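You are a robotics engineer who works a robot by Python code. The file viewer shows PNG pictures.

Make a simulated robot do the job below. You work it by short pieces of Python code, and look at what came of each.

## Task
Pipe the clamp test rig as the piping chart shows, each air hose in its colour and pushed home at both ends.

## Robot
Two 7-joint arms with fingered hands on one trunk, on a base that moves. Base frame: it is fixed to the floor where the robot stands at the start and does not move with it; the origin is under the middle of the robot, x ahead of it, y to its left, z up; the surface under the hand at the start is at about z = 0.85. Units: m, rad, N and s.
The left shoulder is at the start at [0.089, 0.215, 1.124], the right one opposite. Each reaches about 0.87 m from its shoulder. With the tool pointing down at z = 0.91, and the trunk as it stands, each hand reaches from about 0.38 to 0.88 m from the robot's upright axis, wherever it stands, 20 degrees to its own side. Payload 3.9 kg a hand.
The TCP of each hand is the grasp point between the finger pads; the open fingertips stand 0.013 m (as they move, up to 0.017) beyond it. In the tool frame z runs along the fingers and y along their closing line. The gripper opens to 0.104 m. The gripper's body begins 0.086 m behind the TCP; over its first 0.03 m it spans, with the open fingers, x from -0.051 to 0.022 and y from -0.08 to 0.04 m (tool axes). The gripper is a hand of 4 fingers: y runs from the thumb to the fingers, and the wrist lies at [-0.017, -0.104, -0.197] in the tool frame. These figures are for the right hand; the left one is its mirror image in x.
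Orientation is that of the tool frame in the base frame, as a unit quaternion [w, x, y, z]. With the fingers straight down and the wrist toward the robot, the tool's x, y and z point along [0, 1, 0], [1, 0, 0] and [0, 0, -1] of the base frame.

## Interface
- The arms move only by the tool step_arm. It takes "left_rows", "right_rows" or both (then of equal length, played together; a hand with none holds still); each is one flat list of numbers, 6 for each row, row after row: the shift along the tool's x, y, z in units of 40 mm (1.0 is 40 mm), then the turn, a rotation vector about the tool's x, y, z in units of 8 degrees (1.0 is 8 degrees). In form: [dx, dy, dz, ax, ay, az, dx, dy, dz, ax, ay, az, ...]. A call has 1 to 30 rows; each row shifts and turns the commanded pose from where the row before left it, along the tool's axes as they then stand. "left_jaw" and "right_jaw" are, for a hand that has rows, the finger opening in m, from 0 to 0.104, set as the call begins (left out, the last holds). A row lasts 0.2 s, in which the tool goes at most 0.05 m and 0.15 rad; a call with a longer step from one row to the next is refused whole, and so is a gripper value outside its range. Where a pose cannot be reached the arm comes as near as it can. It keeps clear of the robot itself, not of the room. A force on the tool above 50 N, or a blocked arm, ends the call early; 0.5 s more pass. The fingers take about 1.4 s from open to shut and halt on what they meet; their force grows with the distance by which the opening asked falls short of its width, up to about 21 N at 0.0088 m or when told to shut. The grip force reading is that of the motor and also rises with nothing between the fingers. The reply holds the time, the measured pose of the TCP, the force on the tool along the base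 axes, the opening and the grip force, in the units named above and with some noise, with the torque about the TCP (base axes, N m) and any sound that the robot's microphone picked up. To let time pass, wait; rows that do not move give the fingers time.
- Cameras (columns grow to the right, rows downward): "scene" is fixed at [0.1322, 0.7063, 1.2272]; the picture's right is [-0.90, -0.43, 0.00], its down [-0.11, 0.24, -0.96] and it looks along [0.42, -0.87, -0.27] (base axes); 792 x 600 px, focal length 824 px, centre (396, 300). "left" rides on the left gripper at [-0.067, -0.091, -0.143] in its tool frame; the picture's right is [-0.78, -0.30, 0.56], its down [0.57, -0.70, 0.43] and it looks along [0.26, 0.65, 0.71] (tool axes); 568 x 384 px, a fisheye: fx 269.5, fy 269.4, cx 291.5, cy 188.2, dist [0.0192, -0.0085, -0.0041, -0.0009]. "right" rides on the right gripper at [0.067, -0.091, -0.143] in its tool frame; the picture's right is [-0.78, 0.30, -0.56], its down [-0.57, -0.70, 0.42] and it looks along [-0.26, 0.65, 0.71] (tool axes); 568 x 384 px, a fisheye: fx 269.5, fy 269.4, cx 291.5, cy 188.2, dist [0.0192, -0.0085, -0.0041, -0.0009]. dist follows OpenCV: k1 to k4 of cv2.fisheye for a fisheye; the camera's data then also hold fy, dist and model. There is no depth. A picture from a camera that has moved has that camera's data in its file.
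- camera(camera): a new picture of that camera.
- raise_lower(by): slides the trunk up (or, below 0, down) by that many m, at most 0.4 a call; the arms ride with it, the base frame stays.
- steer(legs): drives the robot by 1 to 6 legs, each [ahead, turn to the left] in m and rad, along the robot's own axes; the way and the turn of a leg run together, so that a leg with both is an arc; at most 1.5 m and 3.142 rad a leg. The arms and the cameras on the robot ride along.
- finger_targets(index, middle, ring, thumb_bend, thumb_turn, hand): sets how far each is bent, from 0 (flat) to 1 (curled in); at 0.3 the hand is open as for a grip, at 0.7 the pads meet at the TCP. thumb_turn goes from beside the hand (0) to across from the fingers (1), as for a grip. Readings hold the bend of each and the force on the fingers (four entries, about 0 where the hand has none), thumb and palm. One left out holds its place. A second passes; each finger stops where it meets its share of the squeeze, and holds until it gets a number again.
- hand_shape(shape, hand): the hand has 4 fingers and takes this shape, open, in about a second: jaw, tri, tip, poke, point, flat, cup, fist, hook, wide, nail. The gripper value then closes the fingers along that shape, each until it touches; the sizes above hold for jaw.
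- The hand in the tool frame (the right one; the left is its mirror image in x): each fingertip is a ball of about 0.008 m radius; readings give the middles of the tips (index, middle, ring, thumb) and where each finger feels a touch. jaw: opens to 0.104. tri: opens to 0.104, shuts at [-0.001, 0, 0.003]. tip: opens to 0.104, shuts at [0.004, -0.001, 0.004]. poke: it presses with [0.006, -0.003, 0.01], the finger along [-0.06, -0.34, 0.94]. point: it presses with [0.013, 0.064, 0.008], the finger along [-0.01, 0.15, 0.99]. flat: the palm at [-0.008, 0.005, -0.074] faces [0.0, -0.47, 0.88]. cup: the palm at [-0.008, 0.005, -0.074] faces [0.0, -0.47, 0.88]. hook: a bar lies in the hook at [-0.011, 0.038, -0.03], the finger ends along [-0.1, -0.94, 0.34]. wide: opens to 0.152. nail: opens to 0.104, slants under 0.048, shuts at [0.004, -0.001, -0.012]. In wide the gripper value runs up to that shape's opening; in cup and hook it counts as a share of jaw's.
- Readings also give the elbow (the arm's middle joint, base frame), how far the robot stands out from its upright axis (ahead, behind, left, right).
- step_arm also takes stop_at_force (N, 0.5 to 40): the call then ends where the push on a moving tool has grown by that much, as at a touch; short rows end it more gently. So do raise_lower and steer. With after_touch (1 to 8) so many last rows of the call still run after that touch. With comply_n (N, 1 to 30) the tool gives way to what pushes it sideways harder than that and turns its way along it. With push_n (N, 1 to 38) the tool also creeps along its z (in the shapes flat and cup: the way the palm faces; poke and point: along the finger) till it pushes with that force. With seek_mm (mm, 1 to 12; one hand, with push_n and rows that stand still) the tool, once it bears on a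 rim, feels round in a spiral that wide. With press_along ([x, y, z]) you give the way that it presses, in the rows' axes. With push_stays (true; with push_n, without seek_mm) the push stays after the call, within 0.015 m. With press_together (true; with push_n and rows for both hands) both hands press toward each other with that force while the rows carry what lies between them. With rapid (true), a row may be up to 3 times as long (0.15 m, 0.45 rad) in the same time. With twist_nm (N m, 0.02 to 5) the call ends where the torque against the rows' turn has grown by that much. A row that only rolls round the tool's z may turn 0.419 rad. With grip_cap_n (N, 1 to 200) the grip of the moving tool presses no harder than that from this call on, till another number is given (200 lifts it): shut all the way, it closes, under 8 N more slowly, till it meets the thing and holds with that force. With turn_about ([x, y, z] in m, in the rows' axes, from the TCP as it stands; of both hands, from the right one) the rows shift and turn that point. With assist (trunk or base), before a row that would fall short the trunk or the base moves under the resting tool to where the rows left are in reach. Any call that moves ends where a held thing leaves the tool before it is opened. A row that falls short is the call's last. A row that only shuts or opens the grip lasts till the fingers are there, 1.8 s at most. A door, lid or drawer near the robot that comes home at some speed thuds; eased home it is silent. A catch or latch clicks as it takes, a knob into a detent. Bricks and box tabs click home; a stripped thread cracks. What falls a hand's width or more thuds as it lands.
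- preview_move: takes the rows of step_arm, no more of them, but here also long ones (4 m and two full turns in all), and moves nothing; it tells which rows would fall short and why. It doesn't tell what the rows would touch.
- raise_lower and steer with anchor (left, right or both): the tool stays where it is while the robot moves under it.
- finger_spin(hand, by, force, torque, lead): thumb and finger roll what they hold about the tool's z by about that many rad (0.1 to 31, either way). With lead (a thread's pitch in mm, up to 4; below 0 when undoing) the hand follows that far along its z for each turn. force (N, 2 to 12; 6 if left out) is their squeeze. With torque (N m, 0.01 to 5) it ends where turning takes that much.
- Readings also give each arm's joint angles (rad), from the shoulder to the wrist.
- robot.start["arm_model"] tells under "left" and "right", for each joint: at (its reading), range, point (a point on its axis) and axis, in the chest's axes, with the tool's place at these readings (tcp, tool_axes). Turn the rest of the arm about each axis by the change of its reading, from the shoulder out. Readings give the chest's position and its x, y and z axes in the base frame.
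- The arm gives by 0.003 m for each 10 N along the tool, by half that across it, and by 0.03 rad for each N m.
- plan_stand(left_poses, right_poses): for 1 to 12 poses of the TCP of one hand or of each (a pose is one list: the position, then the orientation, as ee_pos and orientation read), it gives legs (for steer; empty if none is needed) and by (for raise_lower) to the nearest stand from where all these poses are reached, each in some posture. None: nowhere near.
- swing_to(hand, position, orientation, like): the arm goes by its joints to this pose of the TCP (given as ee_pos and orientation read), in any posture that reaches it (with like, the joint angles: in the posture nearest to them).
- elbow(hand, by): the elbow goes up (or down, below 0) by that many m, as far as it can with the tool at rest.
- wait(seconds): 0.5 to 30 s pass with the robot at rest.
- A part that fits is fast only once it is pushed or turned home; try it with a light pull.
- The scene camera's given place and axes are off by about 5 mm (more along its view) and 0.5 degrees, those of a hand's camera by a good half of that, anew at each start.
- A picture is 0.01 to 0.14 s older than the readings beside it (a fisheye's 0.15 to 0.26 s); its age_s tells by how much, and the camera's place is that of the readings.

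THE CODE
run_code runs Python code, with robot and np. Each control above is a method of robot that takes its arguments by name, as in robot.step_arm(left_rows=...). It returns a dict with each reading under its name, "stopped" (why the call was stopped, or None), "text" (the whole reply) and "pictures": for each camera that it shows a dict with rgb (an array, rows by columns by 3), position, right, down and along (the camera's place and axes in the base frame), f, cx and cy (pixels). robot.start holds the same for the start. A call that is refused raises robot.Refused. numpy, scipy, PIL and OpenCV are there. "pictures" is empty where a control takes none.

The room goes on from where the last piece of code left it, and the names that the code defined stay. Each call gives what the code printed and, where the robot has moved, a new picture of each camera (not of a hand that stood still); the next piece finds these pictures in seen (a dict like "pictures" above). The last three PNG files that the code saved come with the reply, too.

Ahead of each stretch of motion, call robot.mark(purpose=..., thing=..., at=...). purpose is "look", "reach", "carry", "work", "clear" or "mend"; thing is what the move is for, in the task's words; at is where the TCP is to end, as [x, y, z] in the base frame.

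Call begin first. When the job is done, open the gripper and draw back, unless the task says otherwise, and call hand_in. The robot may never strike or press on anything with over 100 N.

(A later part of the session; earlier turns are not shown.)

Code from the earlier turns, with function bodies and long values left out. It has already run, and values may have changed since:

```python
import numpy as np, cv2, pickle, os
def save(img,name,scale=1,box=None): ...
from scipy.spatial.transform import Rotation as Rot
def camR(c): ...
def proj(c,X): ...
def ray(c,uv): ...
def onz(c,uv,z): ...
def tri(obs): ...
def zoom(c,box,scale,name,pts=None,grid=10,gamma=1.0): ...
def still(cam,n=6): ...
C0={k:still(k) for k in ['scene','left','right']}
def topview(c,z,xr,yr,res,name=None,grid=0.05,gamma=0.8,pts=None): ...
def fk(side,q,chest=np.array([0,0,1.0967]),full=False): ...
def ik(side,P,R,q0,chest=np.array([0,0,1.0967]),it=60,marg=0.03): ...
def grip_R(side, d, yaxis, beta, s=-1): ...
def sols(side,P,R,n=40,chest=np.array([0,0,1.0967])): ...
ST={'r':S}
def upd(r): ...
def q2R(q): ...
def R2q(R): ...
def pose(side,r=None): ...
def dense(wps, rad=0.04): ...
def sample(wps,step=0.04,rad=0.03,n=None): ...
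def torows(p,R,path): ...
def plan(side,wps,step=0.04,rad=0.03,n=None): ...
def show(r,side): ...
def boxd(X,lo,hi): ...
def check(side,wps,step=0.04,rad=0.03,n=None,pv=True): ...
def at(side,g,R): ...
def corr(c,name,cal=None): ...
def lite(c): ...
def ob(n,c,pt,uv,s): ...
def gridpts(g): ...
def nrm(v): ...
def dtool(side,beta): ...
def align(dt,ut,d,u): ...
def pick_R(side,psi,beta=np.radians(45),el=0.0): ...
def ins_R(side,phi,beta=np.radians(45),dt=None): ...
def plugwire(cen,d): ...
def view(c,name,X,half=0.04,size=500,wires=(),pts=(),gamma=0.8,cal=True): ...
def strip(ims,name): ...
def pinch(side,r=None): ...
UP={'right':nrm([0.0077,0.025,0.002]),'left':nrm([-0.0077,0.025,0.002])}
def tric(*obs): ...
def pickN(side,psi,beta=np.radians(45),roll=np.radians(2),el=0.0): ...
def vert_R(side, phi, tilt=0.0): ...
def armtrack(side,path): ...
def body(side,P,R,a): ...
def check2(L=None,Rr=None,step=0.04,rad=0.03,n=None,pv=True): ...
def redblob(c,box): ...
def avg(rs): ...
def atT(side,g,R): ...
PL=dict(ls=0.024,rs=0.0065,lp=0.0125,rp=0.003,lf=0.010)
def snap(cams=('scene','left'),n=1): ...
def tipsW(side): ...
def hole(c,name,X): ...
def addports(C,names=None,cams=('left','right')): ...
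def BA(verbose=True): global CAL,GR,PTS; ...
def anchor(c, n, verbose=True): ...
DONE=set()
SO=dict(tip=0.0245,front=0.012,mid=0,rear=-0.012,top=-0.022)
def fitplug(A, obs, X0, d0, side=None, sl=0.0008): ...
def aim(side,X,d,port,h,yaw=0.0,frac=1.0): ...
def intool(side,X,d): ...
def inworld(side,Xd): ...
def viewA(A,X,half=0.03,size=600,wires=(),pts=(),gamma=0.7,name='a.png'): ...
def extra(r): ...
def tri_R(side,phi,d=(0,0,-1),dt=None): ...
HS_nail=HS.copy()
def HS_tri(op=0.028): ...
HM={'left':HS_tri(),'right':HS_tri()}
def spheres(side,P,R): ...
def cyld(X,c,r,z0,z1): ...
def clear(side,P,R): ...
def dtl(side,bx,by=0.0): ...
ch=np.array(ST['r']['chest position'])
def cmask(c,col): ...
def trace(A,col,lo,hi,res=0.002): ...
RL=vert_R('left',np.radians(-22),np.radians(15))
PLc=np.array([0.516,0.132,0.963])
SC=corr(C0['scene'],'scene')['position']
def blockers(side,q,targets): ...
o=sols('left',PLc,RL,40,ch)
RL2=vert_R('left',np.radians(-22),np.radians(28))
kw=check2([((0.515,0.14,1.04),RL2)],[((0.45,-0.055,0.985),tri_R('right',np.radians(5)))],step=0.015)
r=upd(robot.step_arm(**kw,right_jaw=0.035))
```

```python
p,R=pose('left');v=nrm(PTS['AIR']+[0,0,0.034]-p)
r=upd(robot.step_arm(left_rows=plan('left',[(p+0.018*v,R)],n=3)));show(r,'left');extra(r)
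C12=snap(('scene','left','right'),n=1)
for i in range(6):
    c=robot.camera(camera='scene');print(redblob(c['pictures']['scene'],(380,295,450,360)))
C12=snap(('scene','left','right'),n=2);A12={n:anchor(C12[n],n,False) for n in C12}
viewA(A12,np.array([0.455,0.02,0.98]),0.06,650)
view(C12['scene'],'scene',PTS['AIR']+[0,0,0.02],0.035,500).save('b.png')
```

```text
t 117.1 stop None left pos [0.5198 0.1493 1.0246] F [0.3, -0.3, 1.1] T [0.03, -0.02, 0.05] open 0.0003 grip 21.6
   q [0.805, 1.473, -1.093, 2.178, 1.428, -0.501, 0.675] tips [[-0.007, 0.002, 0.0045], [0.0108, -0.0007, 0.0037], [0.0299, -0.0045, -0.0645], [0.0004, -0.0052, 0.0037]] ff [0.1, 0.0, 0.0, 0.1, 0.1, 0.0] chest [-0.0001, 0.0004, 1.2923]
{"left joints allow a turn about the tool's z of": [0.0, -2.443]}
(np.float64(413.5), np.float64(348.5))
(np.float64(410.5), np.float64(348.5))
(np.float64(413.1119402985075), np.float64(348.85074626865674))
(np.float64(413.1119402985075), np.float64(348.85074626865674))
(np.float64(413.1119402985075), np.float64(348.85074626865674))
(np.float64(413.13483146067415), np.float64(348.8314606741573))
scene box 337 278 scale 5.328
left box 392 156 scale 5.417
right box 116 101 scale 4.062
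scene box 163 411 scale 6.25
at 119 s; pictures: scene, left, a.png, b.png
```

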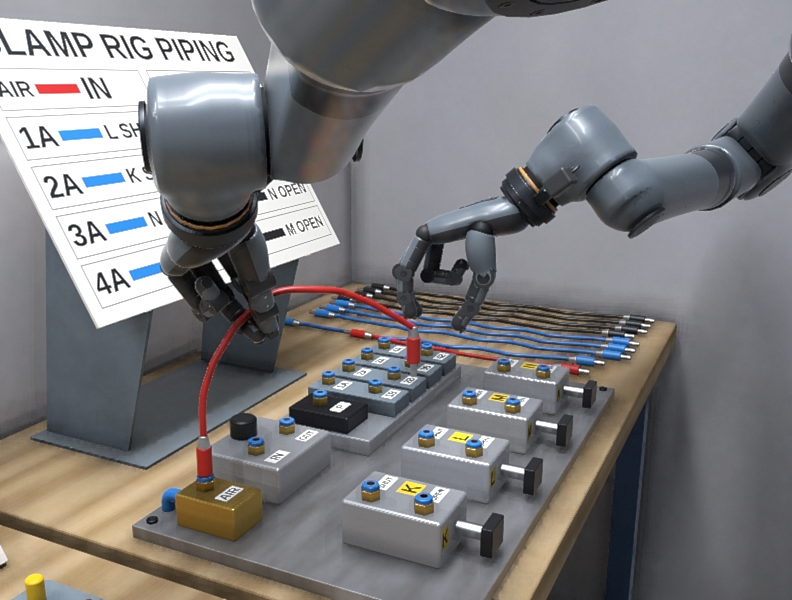

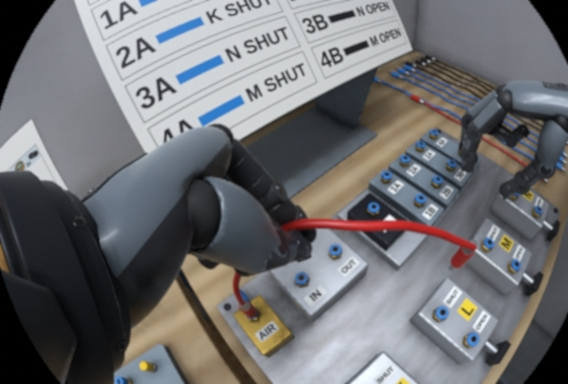

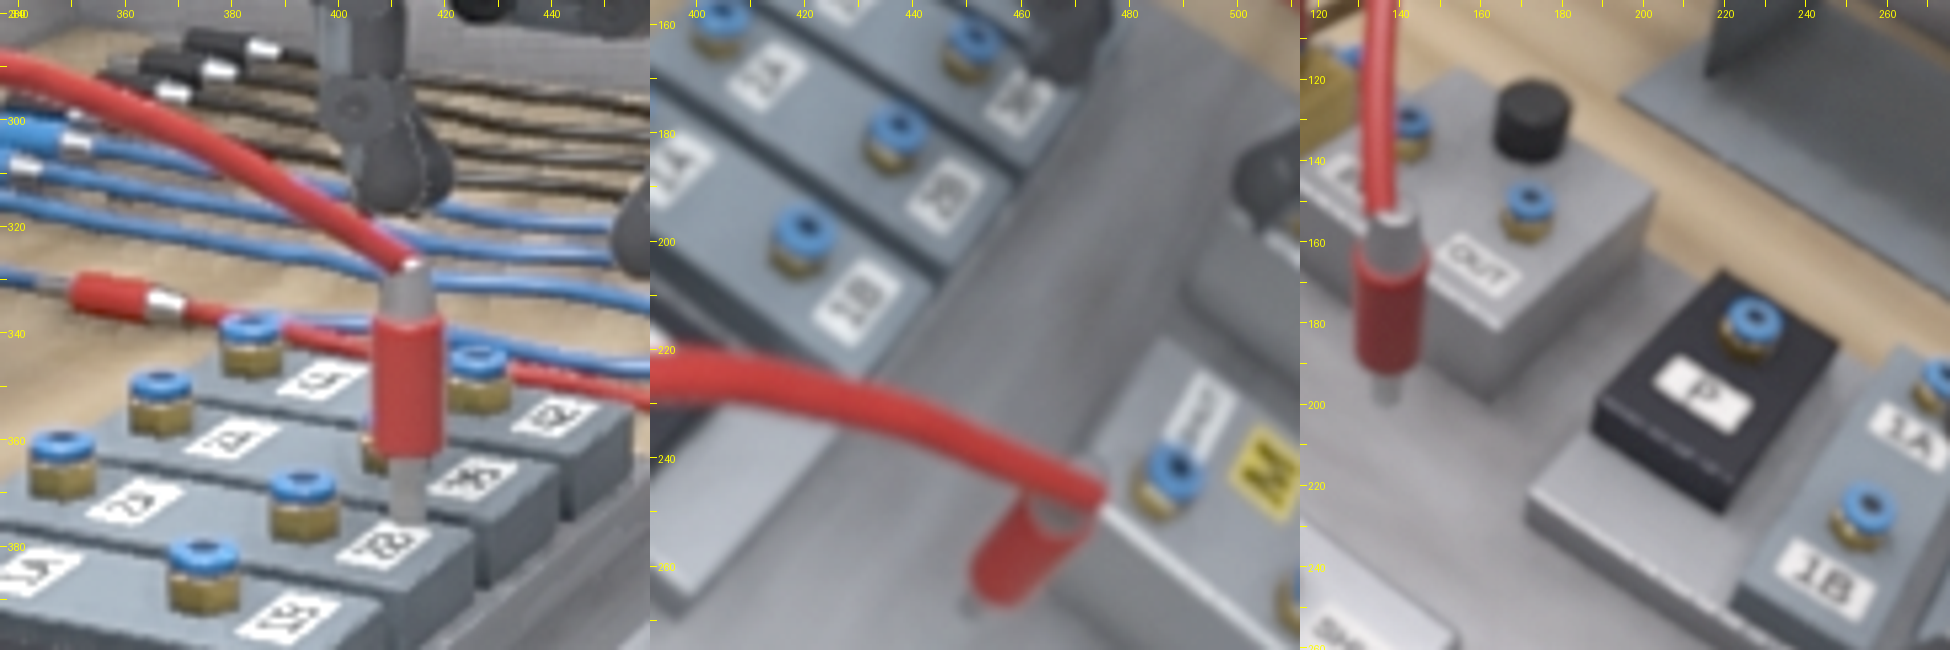

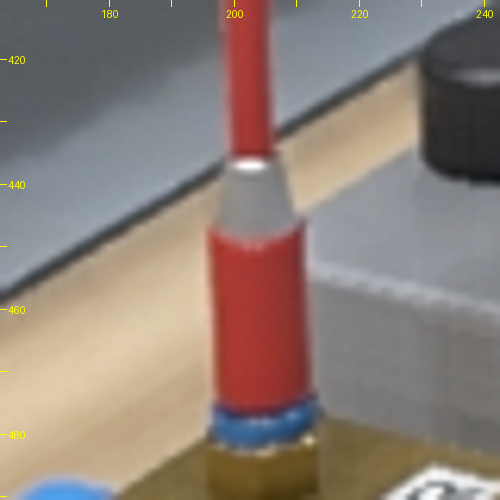

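```python
def triA(A,**uv): 
    X,e=tri([(A[n],np.array(v,float)) for n,v in uv.items()]);print('tri',X,e);return X
gb=triA(A12,scene=(413.1,348.8),right=(137.3,177.5),left=(460.3,256.5))
DT={'left':nrm([0.18,-0.168,0.97]),'right':nrm([-0.18,-0.168,0.97])}
TG={'left':np.array([0.0017,0.0017,0.0035]),'right':np.array([-0.0017,0.0017,0.0035])}
Rg=tri_R('right',np.radians(-5));P,_=atT('right',gb+[0,0,0.003],Rg)
xin=nrm(Rg[:,0]*[1,1,0])
robot.mark(purpose='reach',thing='first red hose, second plug',at=list(P))
kw=check2(None,[(P-0.035*xin+[0,0,0.004],Rg),(P,Rg)],step=0.02,rad=0.012)
r=upd(robot.step_arm(**kw));show(r,'right');print(pose('right')[0]-P)
C13=snap(('scene','left','right'),n=1);A13={n:anchor(C13[n],n,False) for n in C13}
viewA(A13,gb,0.045,650,plugwire(gb,[0,0,-1]),tipsW('right'))
```

```text
tri [0.4264 0.0517 0.9832] [array([-1.1,  0.9]), array([ 0.4, -0.5]), array([1.6, 0.1])]
rows 8 hand-hand (0.087, 7, 0, 2)
  right {} q [ 0.53  0.48 -1.29  2.19 -0.19 -1.65  1.6 ] ikok True
['every row is in reach']
t 121.5 stop None right pos [0.4242 0.0538 0.9892] F [0.3, 0.0, 0.6] T [0.0, 0.0, -0.01] open 0.0348 grip 0.0
   q [0.532, 0.483, -1.286, 2.197, -0.185, -1.646, 1.604] tips [[0.0084, 0.0243, 0.0038], [-0.0116, 0.0247, 0.0041], [-0.0307, -0.0069, -0.0542], [-0.0001, -0.0266, 0.0031]] ff [0.1, 0.1, 0.0, 0.0, 0.0, 0.0] chest [0.0012, 0.0001, 1.2913]
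[-0.      0.0009 -0.0004]
scene box 363 301 scale 6.771
left box 412 207 scale 6.633
right box 220 176 scale 5.159
at 121 s; pictures: scene, right, a.png
```

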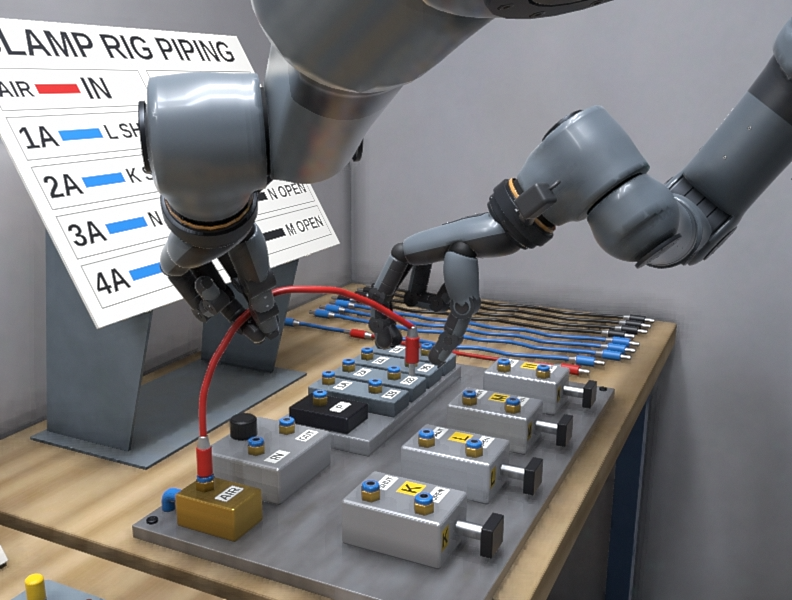

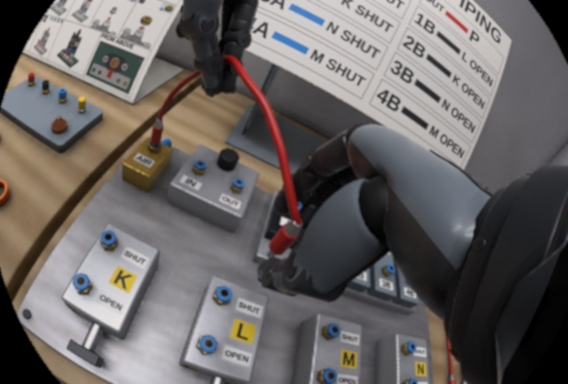

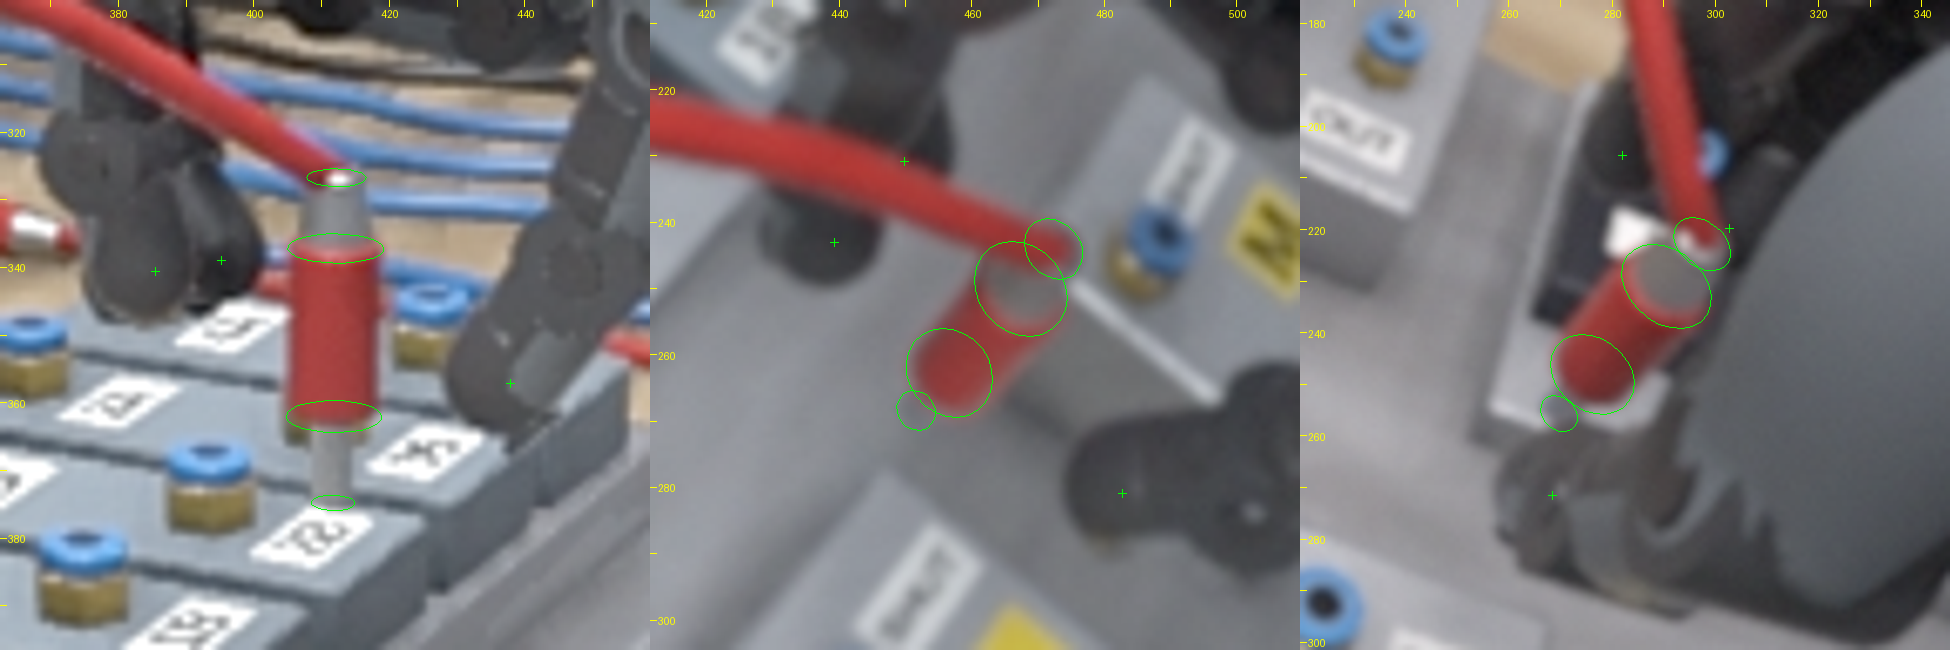

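```python
r=upd(robot.step_arm(right_rows=[0]*6,right_jaw=0.0));show(r,'right')
ff=r['right_finger forces']
assert ff[0]>2 and ff[1]>2
HM['right']=HS_tri(0.004);HM['left']=HS_tri(0.05)
robot.mark(purpose='clear',thing='first red hose, arch',at=[0.54,0.32,1.10])
r=upd(robot.step_arm(left_rows=[0]*6,left_jaw=0.05));show(r,'left')
p,R=pose('left');RL3=vert_R('left',np.radians(-30),np.radians(10))
kw=check2([(p-0.045*R[:,2],R),((0.54,0.32,1.10),RL3)],None,step=0.035,rad=0.02)
r=upd(robot.step_arm(**kw));show(r,'left')
C14=snap(('scene','right','left'),n=2)
Ri=tri_R('right',np.radians(20));hov=PTS['IN']+[0,0,0.0275+0.012]
robot.mark(purpose='carry',thing='first red hose to IN',at=list(atT('right',hov,Ri)[0]))
SKIP={'IN'}
kw=check2(None,[atT('right',hov+[-0.015,-0.012,0.025],Ri),atT('right',hov,Ri)],step=0.025,rad=0.015)
print(clear('right',*atT('right',PTS['IN']+[0,0,0.015],Ri)))
```

```text
t 123.6 stop None right pos [0.4243 0.0539 0.9893] F [0.6, 0.5, -0.4] T [-0.03, 0.01, -0.03] open 0.0007 grip 20.6
   q [0.532, 0.483, -1.285, 2.197, -0.185, -1.646, 1.604] tips [[0.0068, 0.0058, 0.004], [-0.0111, 0.0059, 0.0039], [-0.0307, -0.0072, -0.0594], [0.0005, -0.0117, 0.002]] ff [10.2, 13.6, 0.1, 0.0, 20.9, 0.1] chest [0.0012, 0.0001, 1.2913]
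t 124.8 stop None left pos [0.5201 0.1509 1.0242] F [-0.3, -0.4, -0.9] T [0.02, 0.0, 0.02] open 0.0486 grip 0.1
   q [0.805, 1.475, -1.091, 2.18, 1.431, -0.504, 0.675] tips [[-0.0098, 0.0324, 0.0045], [0.0105, 0.0326, 0.004], [0.0297, -0.0076, -0.0538], [0.0003, -0.0336, 0.0015]] ff [0.0, 0.0, 0.0, 0.1, 0.0, 0.0] chest [0.0013, 0.0002, 1.2913]
rows 8 hand-hand (0.098, 0, 12, 2)
  left {} q [ 0.86  1.76 -0.93  2.02  1.96 -0.75 -0.07] ikok True
['every row is in reach']
t 126.7 stop None left pos [0.541  0.3221 1.1004] F [-0.8, 0.1, 0.1] T [0.0, 0.0, -0.01] open 0.0486 grip 0.1
   q [0.819, 1.766, -0.887, 2.018, 1.965, -0.75, -0.077] tips [[-0.0098, 0.0324, 0.0045], [0.0105, 0.0326, 0.004], [0.0297, -0.0076, -0.0538], [0.0003, -0.0336, 0.0015]] ff [0.1, 0.1, 0.0, 0.0, 0.0, 0.0] chest [0.0013, 0.0002, 1.2913]
rows 9 hand-hand (0.145, 8, 1, 3)
  right {'blocks': (0.03, 8, 4)} q [ 0.78  0.37 -1.23  1.72  0.16 -1.06  1.28] ikok True
['every row is in reach']
{'wall': (0.622, 20), 'back': (0.271, 6), 'table': (0.064, 12), 'chart': (0.083, 6), 'stand': (0.099, 6), 'plate': (0.052, 12), 'nb': (0.141, 1), 'blocks': (0.014, 4), 'ports': (0.032, 4)}
at 127 s; pictures: scene, right, left
```

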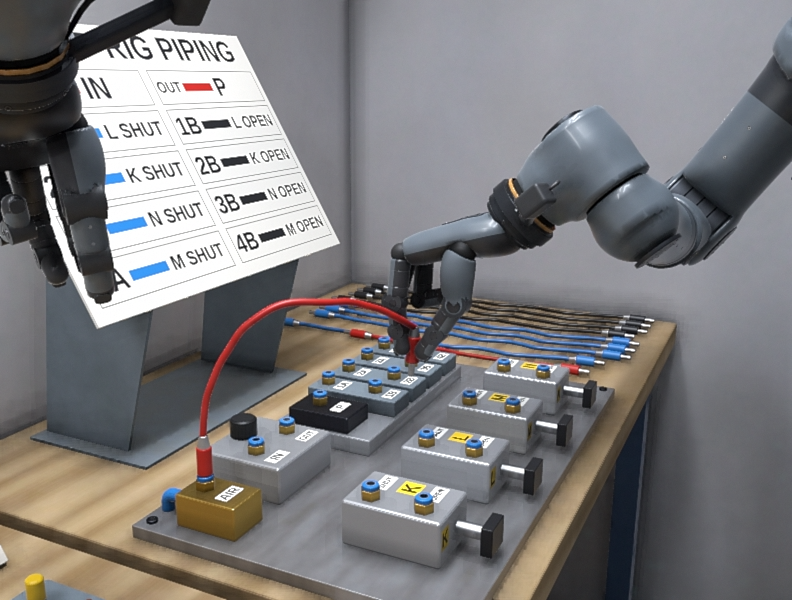

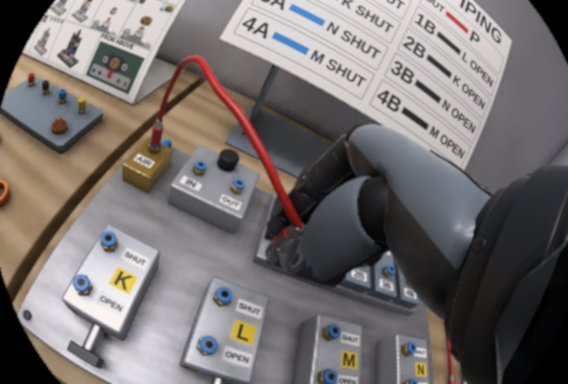

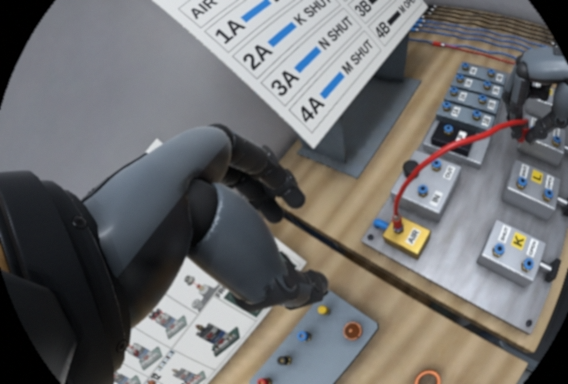

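```python
r=upd(robot.step_arm(**kw));show(r,'right');extra(r)
C15=snap(('scene','left','right'),n=3);A15={n:anchor(C15[n],n) for n in C15}
p,R=pose('right');Xe=p+R@TG['right']+0.003*(R@DT['right']);de=R@DT['right']
viewA(A15,Xe-[0,0,0.005],0.032,650,plugwire(Xe,de),[PTS['IN']])
viewA(A15,Xe-[0,0,0.005],0.032,650,name='b.png')
```

```text
t 129.0 stop None right pos [0.5365 0.1432 0.9531] F [-0.1, -0.2, -0.7] T [-0.02, 0.01, 0.01] open 0.0 grip 21.1
   q [0.785, 0.375, -1.234, 1.716, 0.155, -1.054, 1.281] tips [[0.0068, 0.0058, 0.004], [-0.0111, 0.0059, 0.0039], [-0.0298, -0.0046, -0.0635], [0.0001, -0.0116, 0.002]] ff [12.0, 15.6, 0.1, 0.0, 20.9, 0.0] chest [0.0006, 0.0007, 1.2914]
{'right_touch': [[0.0038, 0.0041, 0.0038], [-0.0064, 0.0029, 0.0045], None, [-0.0013, -0.0064, 0.0029]], "right joints allow a turn about the tool's z of": [1.396, -0.873]}
left anchor ['IN', 'LS', 'LO', 'KS', 'KO'] [-0.1  0.1  0.   0.6  0.3 -0.6] res 0.1
right anchor ['IN', 'OUT', 'P', 'A1', 'KS'] [-0.2 -0.6 -0.9 -1.2  3.3  0.9] res 0.6
scene box 219 369 scale 9.286
left box 400 150 scale 14.773
right box 236 199 scale 7.386
scene box 219 369 scale 9.286
left box 400 150 scale 14.773
right box 236 199 scale 7.386
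at 129 s; pictures: scene, right, a.png, b.png
```

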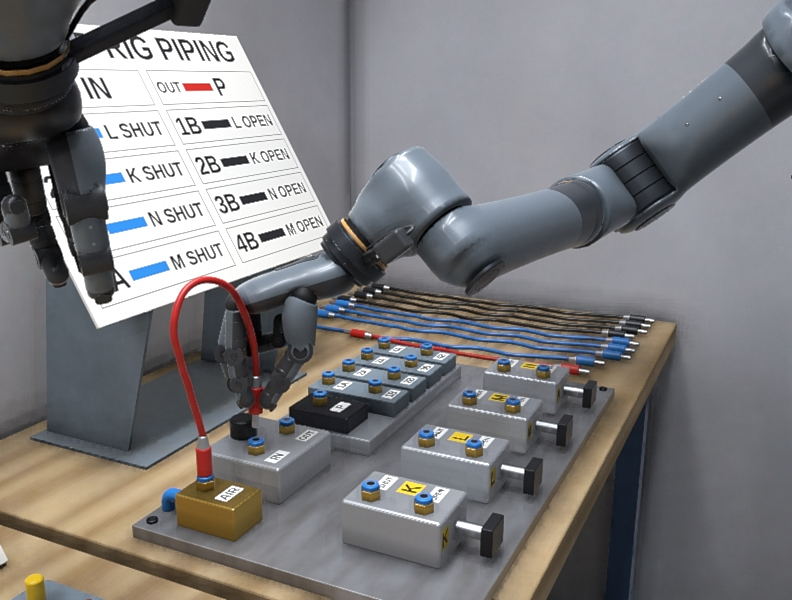

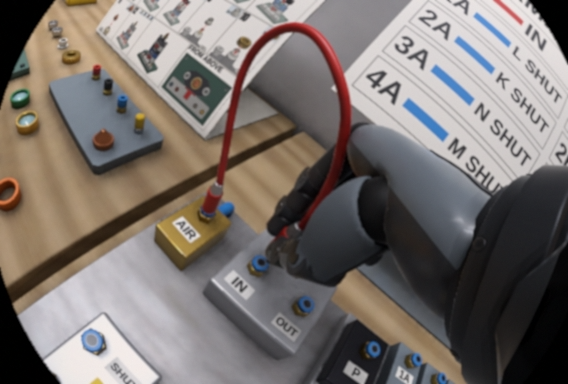

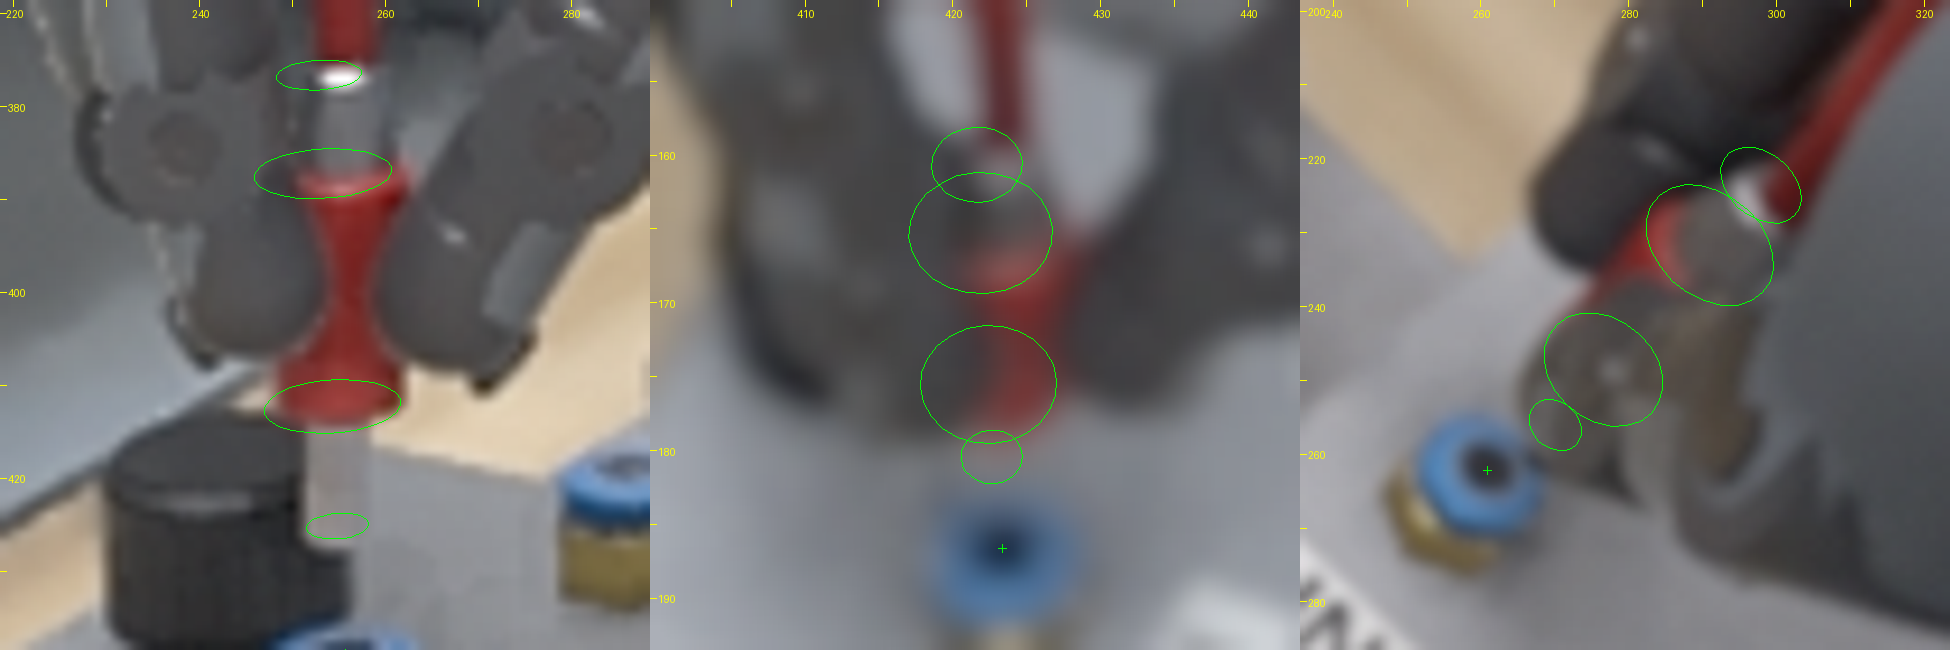

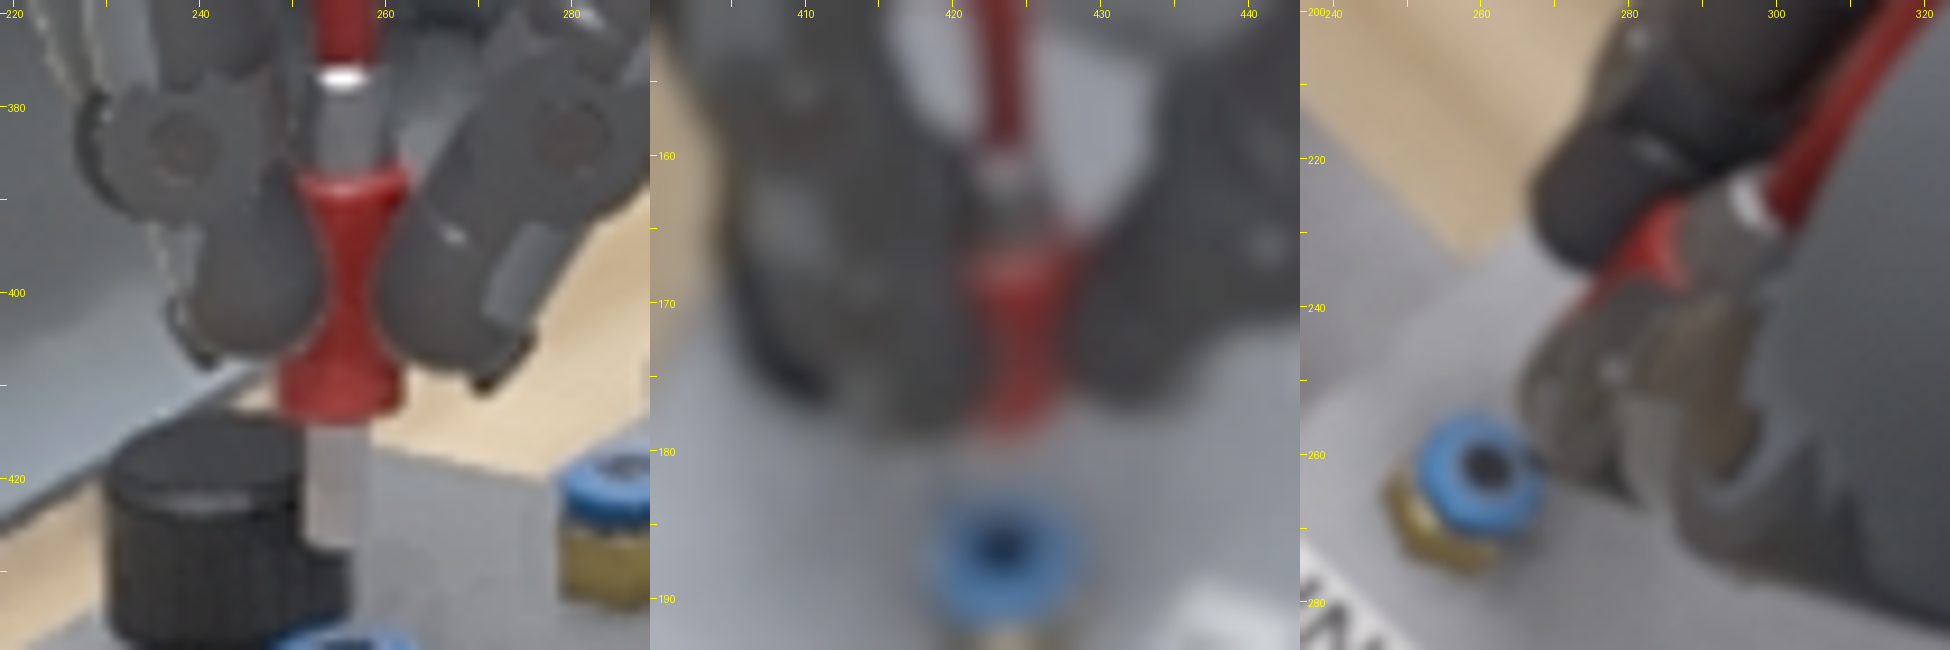

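```python
SO['tip']=0.025;PL['lp']=0.013
def groove(side):
    t=np.array(ST['r'][side+'_fingertips']);f=(t[0]+t[1])/2
    return np.array([f[0],0.42*t[3][1]+0.58*f[1]+0.0003,0.5*(f[2]+t[3][2])])
print(groove('right'))
TG['right']=groove('right')
o=[('scene','tip',(254.8,426.4),.4),('scene','front',(255.1,412.3),.5),('scene','rear',(255.7,387.3),.5),('scene','top',(255.7,376.3),.5),('left','top',(423.4,159.7),.6),('left','front',(423.9,175.6),1),('right','top',(301.4,225),1)]
Xp,dp=fitplug(A15,o,Xe,de,'right',0.0007);print(Xp+dp*SO['tip']-PTS['IN'])
IH=intool('right',Xp,dp)
tg=aim('right',Xp,dp,PTS['IN'],0.003)
r=upd(robot.step_arm(right_rows=plan('right',[tg],n=3)+[0]*6));show(r,'right')
Xq,dq=inworld('right',IH);print(Xq+dq*SO['tip']-PTS['IN'],dq)
C15=snap(('scene','right'),n=3);A15={n:anchor(C15[n],n) for n in C15}
viewA(A15,Xq-[0,0,0.012],0.025,550,plugwire(Xq,dq),[PTS['IN']])
```

```text
[-0.0022 -0.0012  0.003 ]
res [ 0.5 -0.1  0.2  0.5 -0.3 -1.  -0.  -0.7 -0.2 -0.2 -0.8  0.4 -1.7  2.  -1.8 -1.  -0.1 -0.  -0.2]
in tool: centre [-2.3 -0.2  6.1] dir [-0.104 -0.138  0.985]
centre [0.5378 0.1424 0.9468] dir [ 0.008  0.079 -0.997] tip [0.538  0.1444 0.9219]
[ 0.0007 -0.0007  0.0117]
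t 129.9 stop None right pos [0.5367 0.1468 0.944 ] F [-0.1, 0.0, 0.1] T [0.02, -0.01, 0.01] open 0.0 grip 20.9
   q [0.824, 0.332, -1.255, 1.669, 0.188, -1.119, 1.251] tips [[0.0068, 0.0058, 0.004], [-0.0111, 0.0059, 0.0039], [-0.0298, -0.0046, -0.0635], [0.0001, -0.0116, 0.002]] ff [12.1, 15.6, 0.0, 0.1, 20.7, 0.0] chest [0.0005, 0.0006, 1.2914]
[0.0004 0.0005 0.0026] [-0.0084  0.0022 -1.    ]
right anchor ['OUT', 'P', 'A1', 'KS'] [ 0.3 -0.6  0.1 -3.5  0.7  0.5] res 0.6
scene box 227 395 scale 10.185
right box 242 215 scale 8.333
at 130 s; pictures: scene, right, a.png
```

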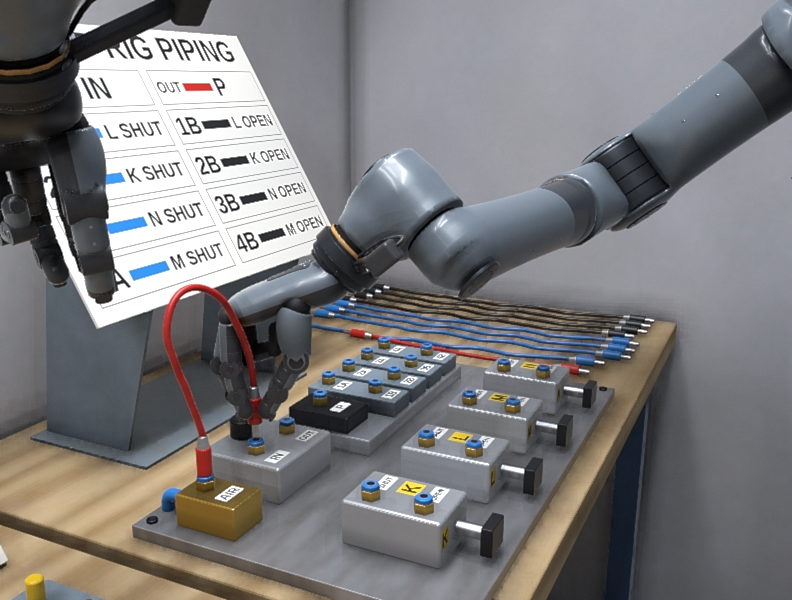

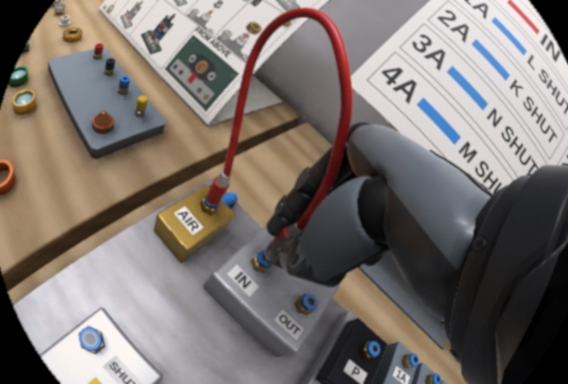

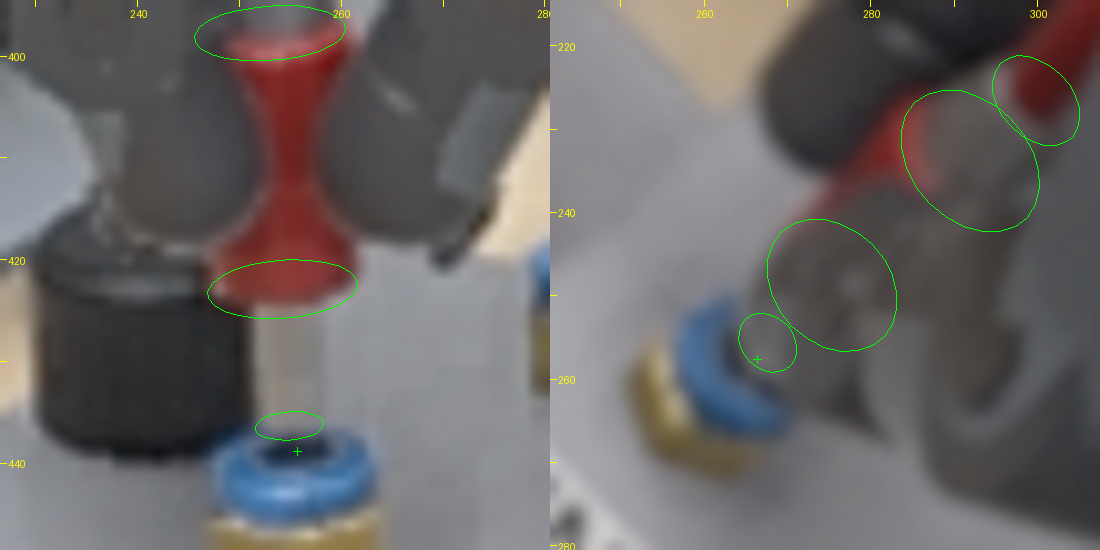

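```python
def tipoff(side,IH,k):
    X,d=inworld(side,IH);return X+d*SO['tip']-PTS[k]
def enter(side,IH,k,off=(0,0)):
    p,R=pose(side);e=tipoff(side,IH,k);c=np.r_[np.array(off)-e[:2],0]
    zs=np.linspace(0,e[2]+0.008,5)[1:]
    r=upd(robot.step_arm(**{side+'_rows':torows(p,R,[(p+c-[0,0,z],R) for z in zs])},stop_at_force=5))
    e=tipoff(side,IH,k);print('enter',r['stopped'] and r['stopped'][:20],np.round(e*1000,1),r[side+'_force']);return e
def home(side,IH,k):
    heard=None
    for i in range(3):
        p,R=pose(side);e=tipoff(side,IH,k);F=ST['r'][side+'_force'][2]
        dz=(e[2]+0.0095+0.0115) if i==0 else 0.003
        n=max(2,int(dz/0.003))
        r=upd(robot.step_arm(**{side+'_rows':torows(p,R,[(p-[0,0,z],R) for z in np.linspace(0,dz,n+1)[1:]])},stop_at_force=max(5,33-F)))
        heard=r.get('heard');print('push',r['stopped'] and r['stopped'][:60],np.round(tipoff(side,IH,k)*1000,1),r[side+'_force'],r[side+'_finger forces'],heard)
        if heard or r['stopped'] or r[side+'_force'][2]>28: break
    return heard
robot.mark(purpose='work',thing='first red hose into IN',at=list(pose('right')[0]-[0,0,0.016]))
e=enter('right',IH,'IN')
if e[2]<-0.004: h=home('right',IH,'IN')
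C15=snap(('scene',),n=2);viewA({'scene':anchor(C15['scene'],'scene')},PTS['IN']+[0,0,0.01],0.025,450)
```

```text
enter stopped in row 4 (ri [ 0.5  0.3 -5.5] [-0.3, 0.2, 0.9]
push None [  0.1   0.8 -10.2] [0.9, -2.0, 15.5] [13.0, 18.5, 0.1, 0.1, 23.0, 0.0] None
push None [ -0.8   0.8 -14.1] [-1.3, -3.6, 15.6] [12.7, 18.4, 0.1, 0.0, 24.1, 0.0] snap
scene box 228 401 scale 8.333
at 133 s; pictures: scene, right, a.png
```

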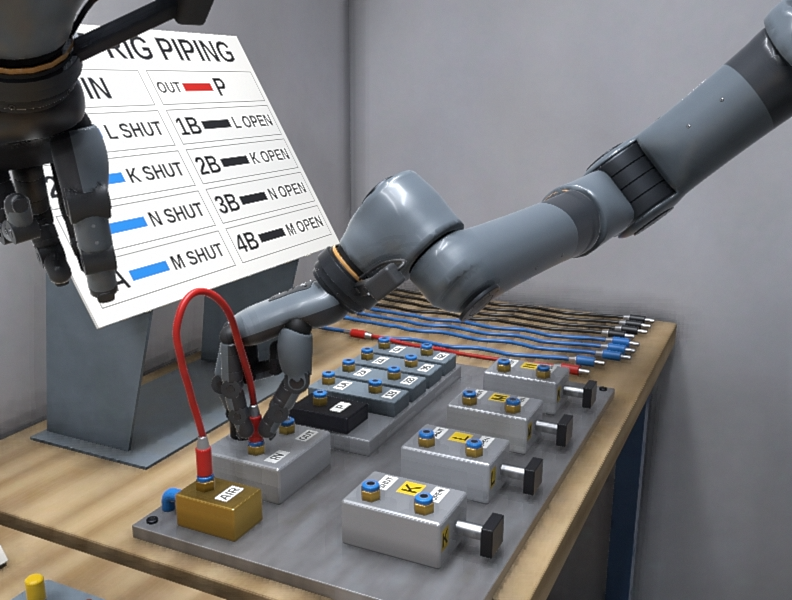

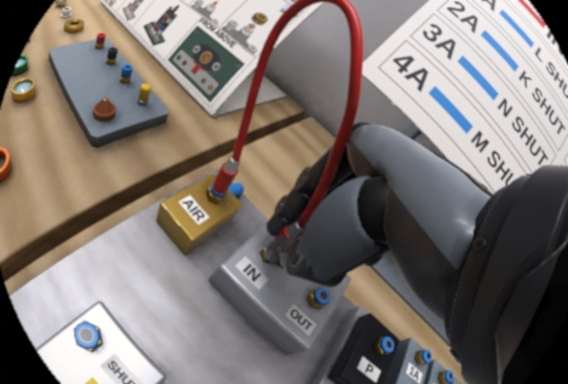

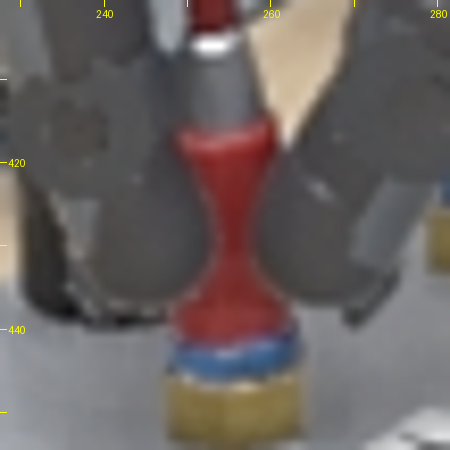

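```python
def release_rows(side,wps,step=0.035,up=0.012):
    p,R=pose(side);ring=nrm(R[:,0]*[1,1,0])*(1 if side=='left' else -1)
    p1=p+[0,0,up]   # takes the push off: the commanded pose lies about this far below the hand
    path=[(p+[0,0,up*0.7],R),(p1,R)]
    w=[(p,R),(p+0.012*ring+[0,0,0.022],R)]+[(np.array(a,float),b_) for a,b_ in wps]
    sp=sample(w,step,0.015);cs=[clear(side,*a) for a in sp]
    print('rows',len(sp)+2,{k:min((c[k][0],i,c[k][1]) for i,c in enumerate(cs)) for k in cs[0] if min(c[k][0] for c in cs)<0.02})
    return torows(p,R,path)+torows(p,R,sp)
DONE.add('IN');HM['right']=HS_tri(0.026)
robot.mark(purpose='clear',thing='first red hose at IN',at=[0.42,-0.22,0.98])
p,R=pose('right')
rows=release_rows('right',[(p+[0.0,-0.06,0.055],R),((0.42,-0.22,0.98),vert_R('right',np.radians(-10)))])
print(robot.preview_move(right_rows=rows)['text'][:200])
r=upd(robot.step_arm(right_rows=rows,right_jaw=0.026));show(r,'right')
r=upd(robot.raise_lower(by=0.11));show(r,'right')
r=upd(robot.hand_shape(shape='nail',hand='right'))
C16=snap(('scene','right'),n=3);A16={n:anchor(C16[n],n) for n in C16}
topview(A16['right'],0.857,(0.27,0.47),(-0.64,-0.22),0.0004,'a.png',grid=0.02)
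```

```text
rows 16 {'blocks': (0.013, 0, 4)}
every row is in reach
right fingertips at the last pose, as now bent (base frame): [[0.428, -0.214, 0.98], [0.425, -0.232, 0.98], [0.411, -0.248, 1.048], [0.409, -0.218, 0.982]]
t 137.1 stop None right pos [ 0.4212 -0.2191  0.9832] F [-0.8, 0.3, 0.3] T [-0.01, 0.01, 0.0] open 0.0253 grip 0.1
   q [-0.108, 0.963, -0.518, 2.512, 0.152, -1.459, 1.126] tips [[0.0091, 0.0203, 0.0038], [-0.0104, 0.0212, 0.0034], [-0.0299, -0.0073, -0.054], [0.0001, -0.0212, 0.0037]] ff [0.0, 0.0, 0.1, 0.0, 0.0, 0.0] chest [0.0013, 0.0013, 1.2916]
t 139.0 stop None right pos [ 0.4207 -0.2185  1.0929] F [-0.3, 0.8, -0.1] T [-0.01, 0.0, 0.01] open 0.0253 grip 0.0
   q [-0.108, 0.953, -0.518, 2.51, 0.148, -1.466, 1.117] tips [[0.0091, 0.0203, 0.0038], [-0.0104, 0.0212, 0.0034], [-0.0299, -0.0073, -0.054], [0.0001, -0.0212, 0.0037]] ff [0.0, 0.0, 0.0, 0.1, 0.0, 0.0] chest [0.0004, -0.0001, 1.4008]
right anchor ['OUT', 'P', 'A1', 'A2', 'A3', 'A4', 'B1', 'B2', 'B3', 'B4', 'NS', 'NO', 'MS', 'MO'] [-0.1  0.  -0.2  0.4 -0.4  0.2] res 0.2
at 140 s; pictures: scene, right, left, a.png
```

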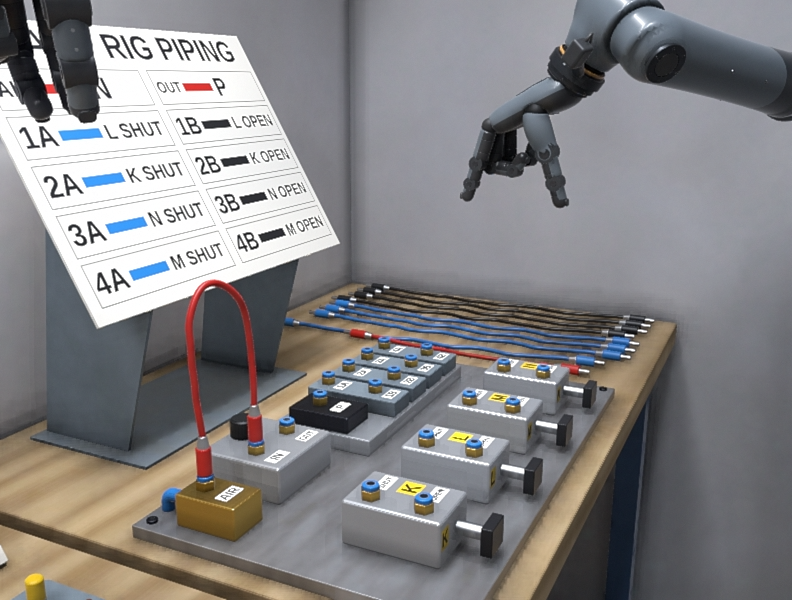

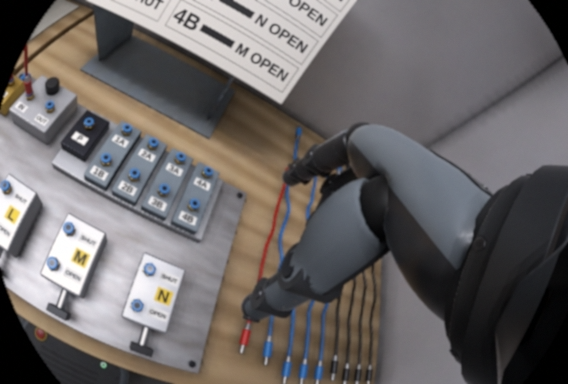

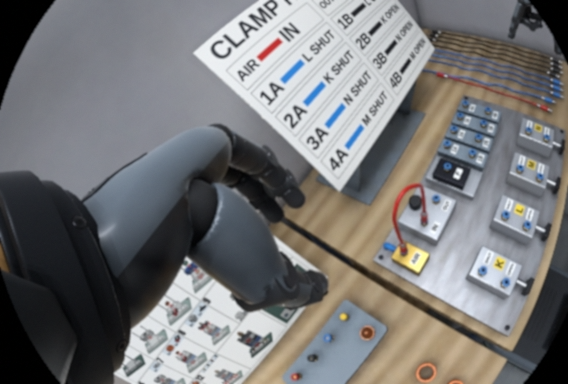

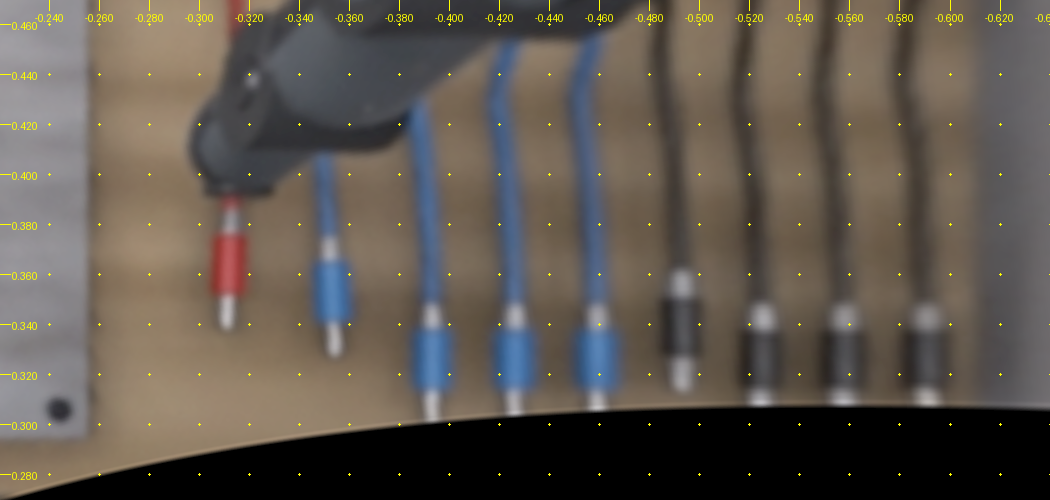

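```python
YAWU=np.arctan2(0.0077,0.025)
def nail_R(psi,roll=0.0):
    # tool down, pinch line across a plug whose pin points to psi; roll>0 raises the thumb
    R=vert_R('right',psi+np.pi/2-YAWU);d=np.array([np.cos(psi),np.sin(psi),0])
    return Rot.from_rotvec(-roll*d).as_matrix()@R
Rn=nail_R(np.pi);print(Rn@UP['right'],Rn@[1,0,0])
HM['right']=HS_nail
Rs=nail_R(np.pi,np.radians(10));IT=np.array([0.0095,0.034,0.004]);print(Rs@IT,Rs@[0,-0.034,0.003])
ix=np.array([0.366,-0.331,0.8615])
robot.mark(purpose='reach',thing='second red hose, near plug',at=list(ix-Rs@IT))
kw=check2(None,[(ix+[0,0,0.09]-Rs@IT,Rs),(ix+[0,0,0.025]-Rs@IT,Rs)],step=0.04,rad=0.03)
```

```text
[-0.     -0.9971 -0.0762] [ 0.9557 -0.2944  0.    ]
[-0.0009 -0.0341 -0.0101] [0.01   0.0325 0.0027]
rows 18 hand-hand (0.44, 5, 1, 22)
  right {} q [-0.21  0.03 -0.22  1.78 -0.42 -1.82  1.96] ikok True
['every row is in reach']
at 140 s; pictures: scene
```

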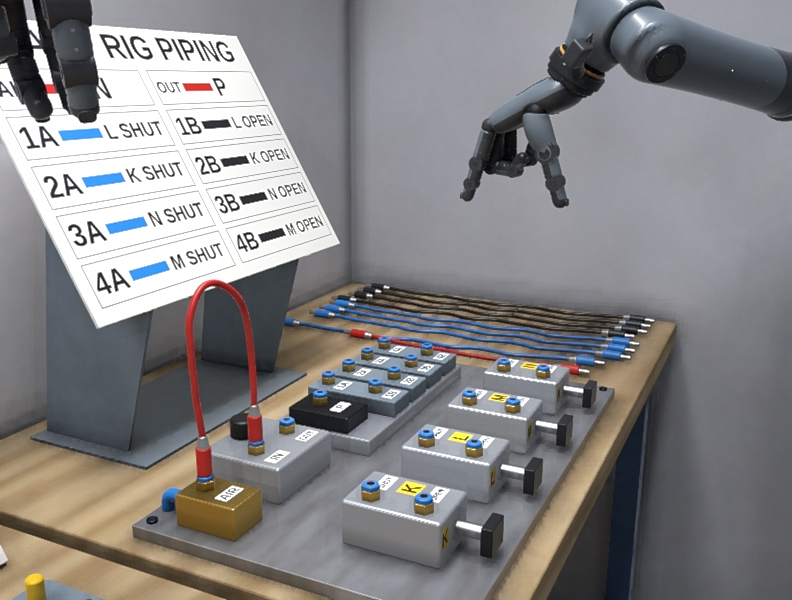

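```python
r=upd(robot.step_arm(**kw,right_jaw=0.052));show(r,'right');print(pinch('right'),r['right_elbow'])
C17=snap(('right',),n=2);A17={n:anchor(C17[n],n) for n in C17}
g1=np.array([0.364,-0.312,0.857])
strip([view(A17['right'],'right',g1,0.06,600,plugwire(g1,[-1,0.035,0]),tipsW('right'),0.7,cal=False)],'a.png')
```

```text
t 144.0 stop None right pos [ 0.3672 -0.2965  0.8956] F [-0.2, 0.6, 0.7] T [0.0, -0.01, 0.01] open 0.0529 grip 0.1
   q [-0.199, 0.141, -0.29, 1.792, -0.312, -1.852, 2.053] tips [[0.0099, 0.0329, -0.0095], [-0.011, -0.003, -0.0464], [-0.0299, -0.0073, -0.054], [-0.0001, -0.0337, -0.0101]] ff [0.0, 0.1, 0.0, 0.1, 0.1, 0.0] chest [0.0001, -0.0019, 1.4018]
(array([ 0.367, -0.332,  0.899]), array([ 0.377 , -0.2665,  0.9111])) [0.0369, -0.255, 1.1144]
right box 195 153 scale 4.167
at 144 s; pictures: scene, right, a.png
```

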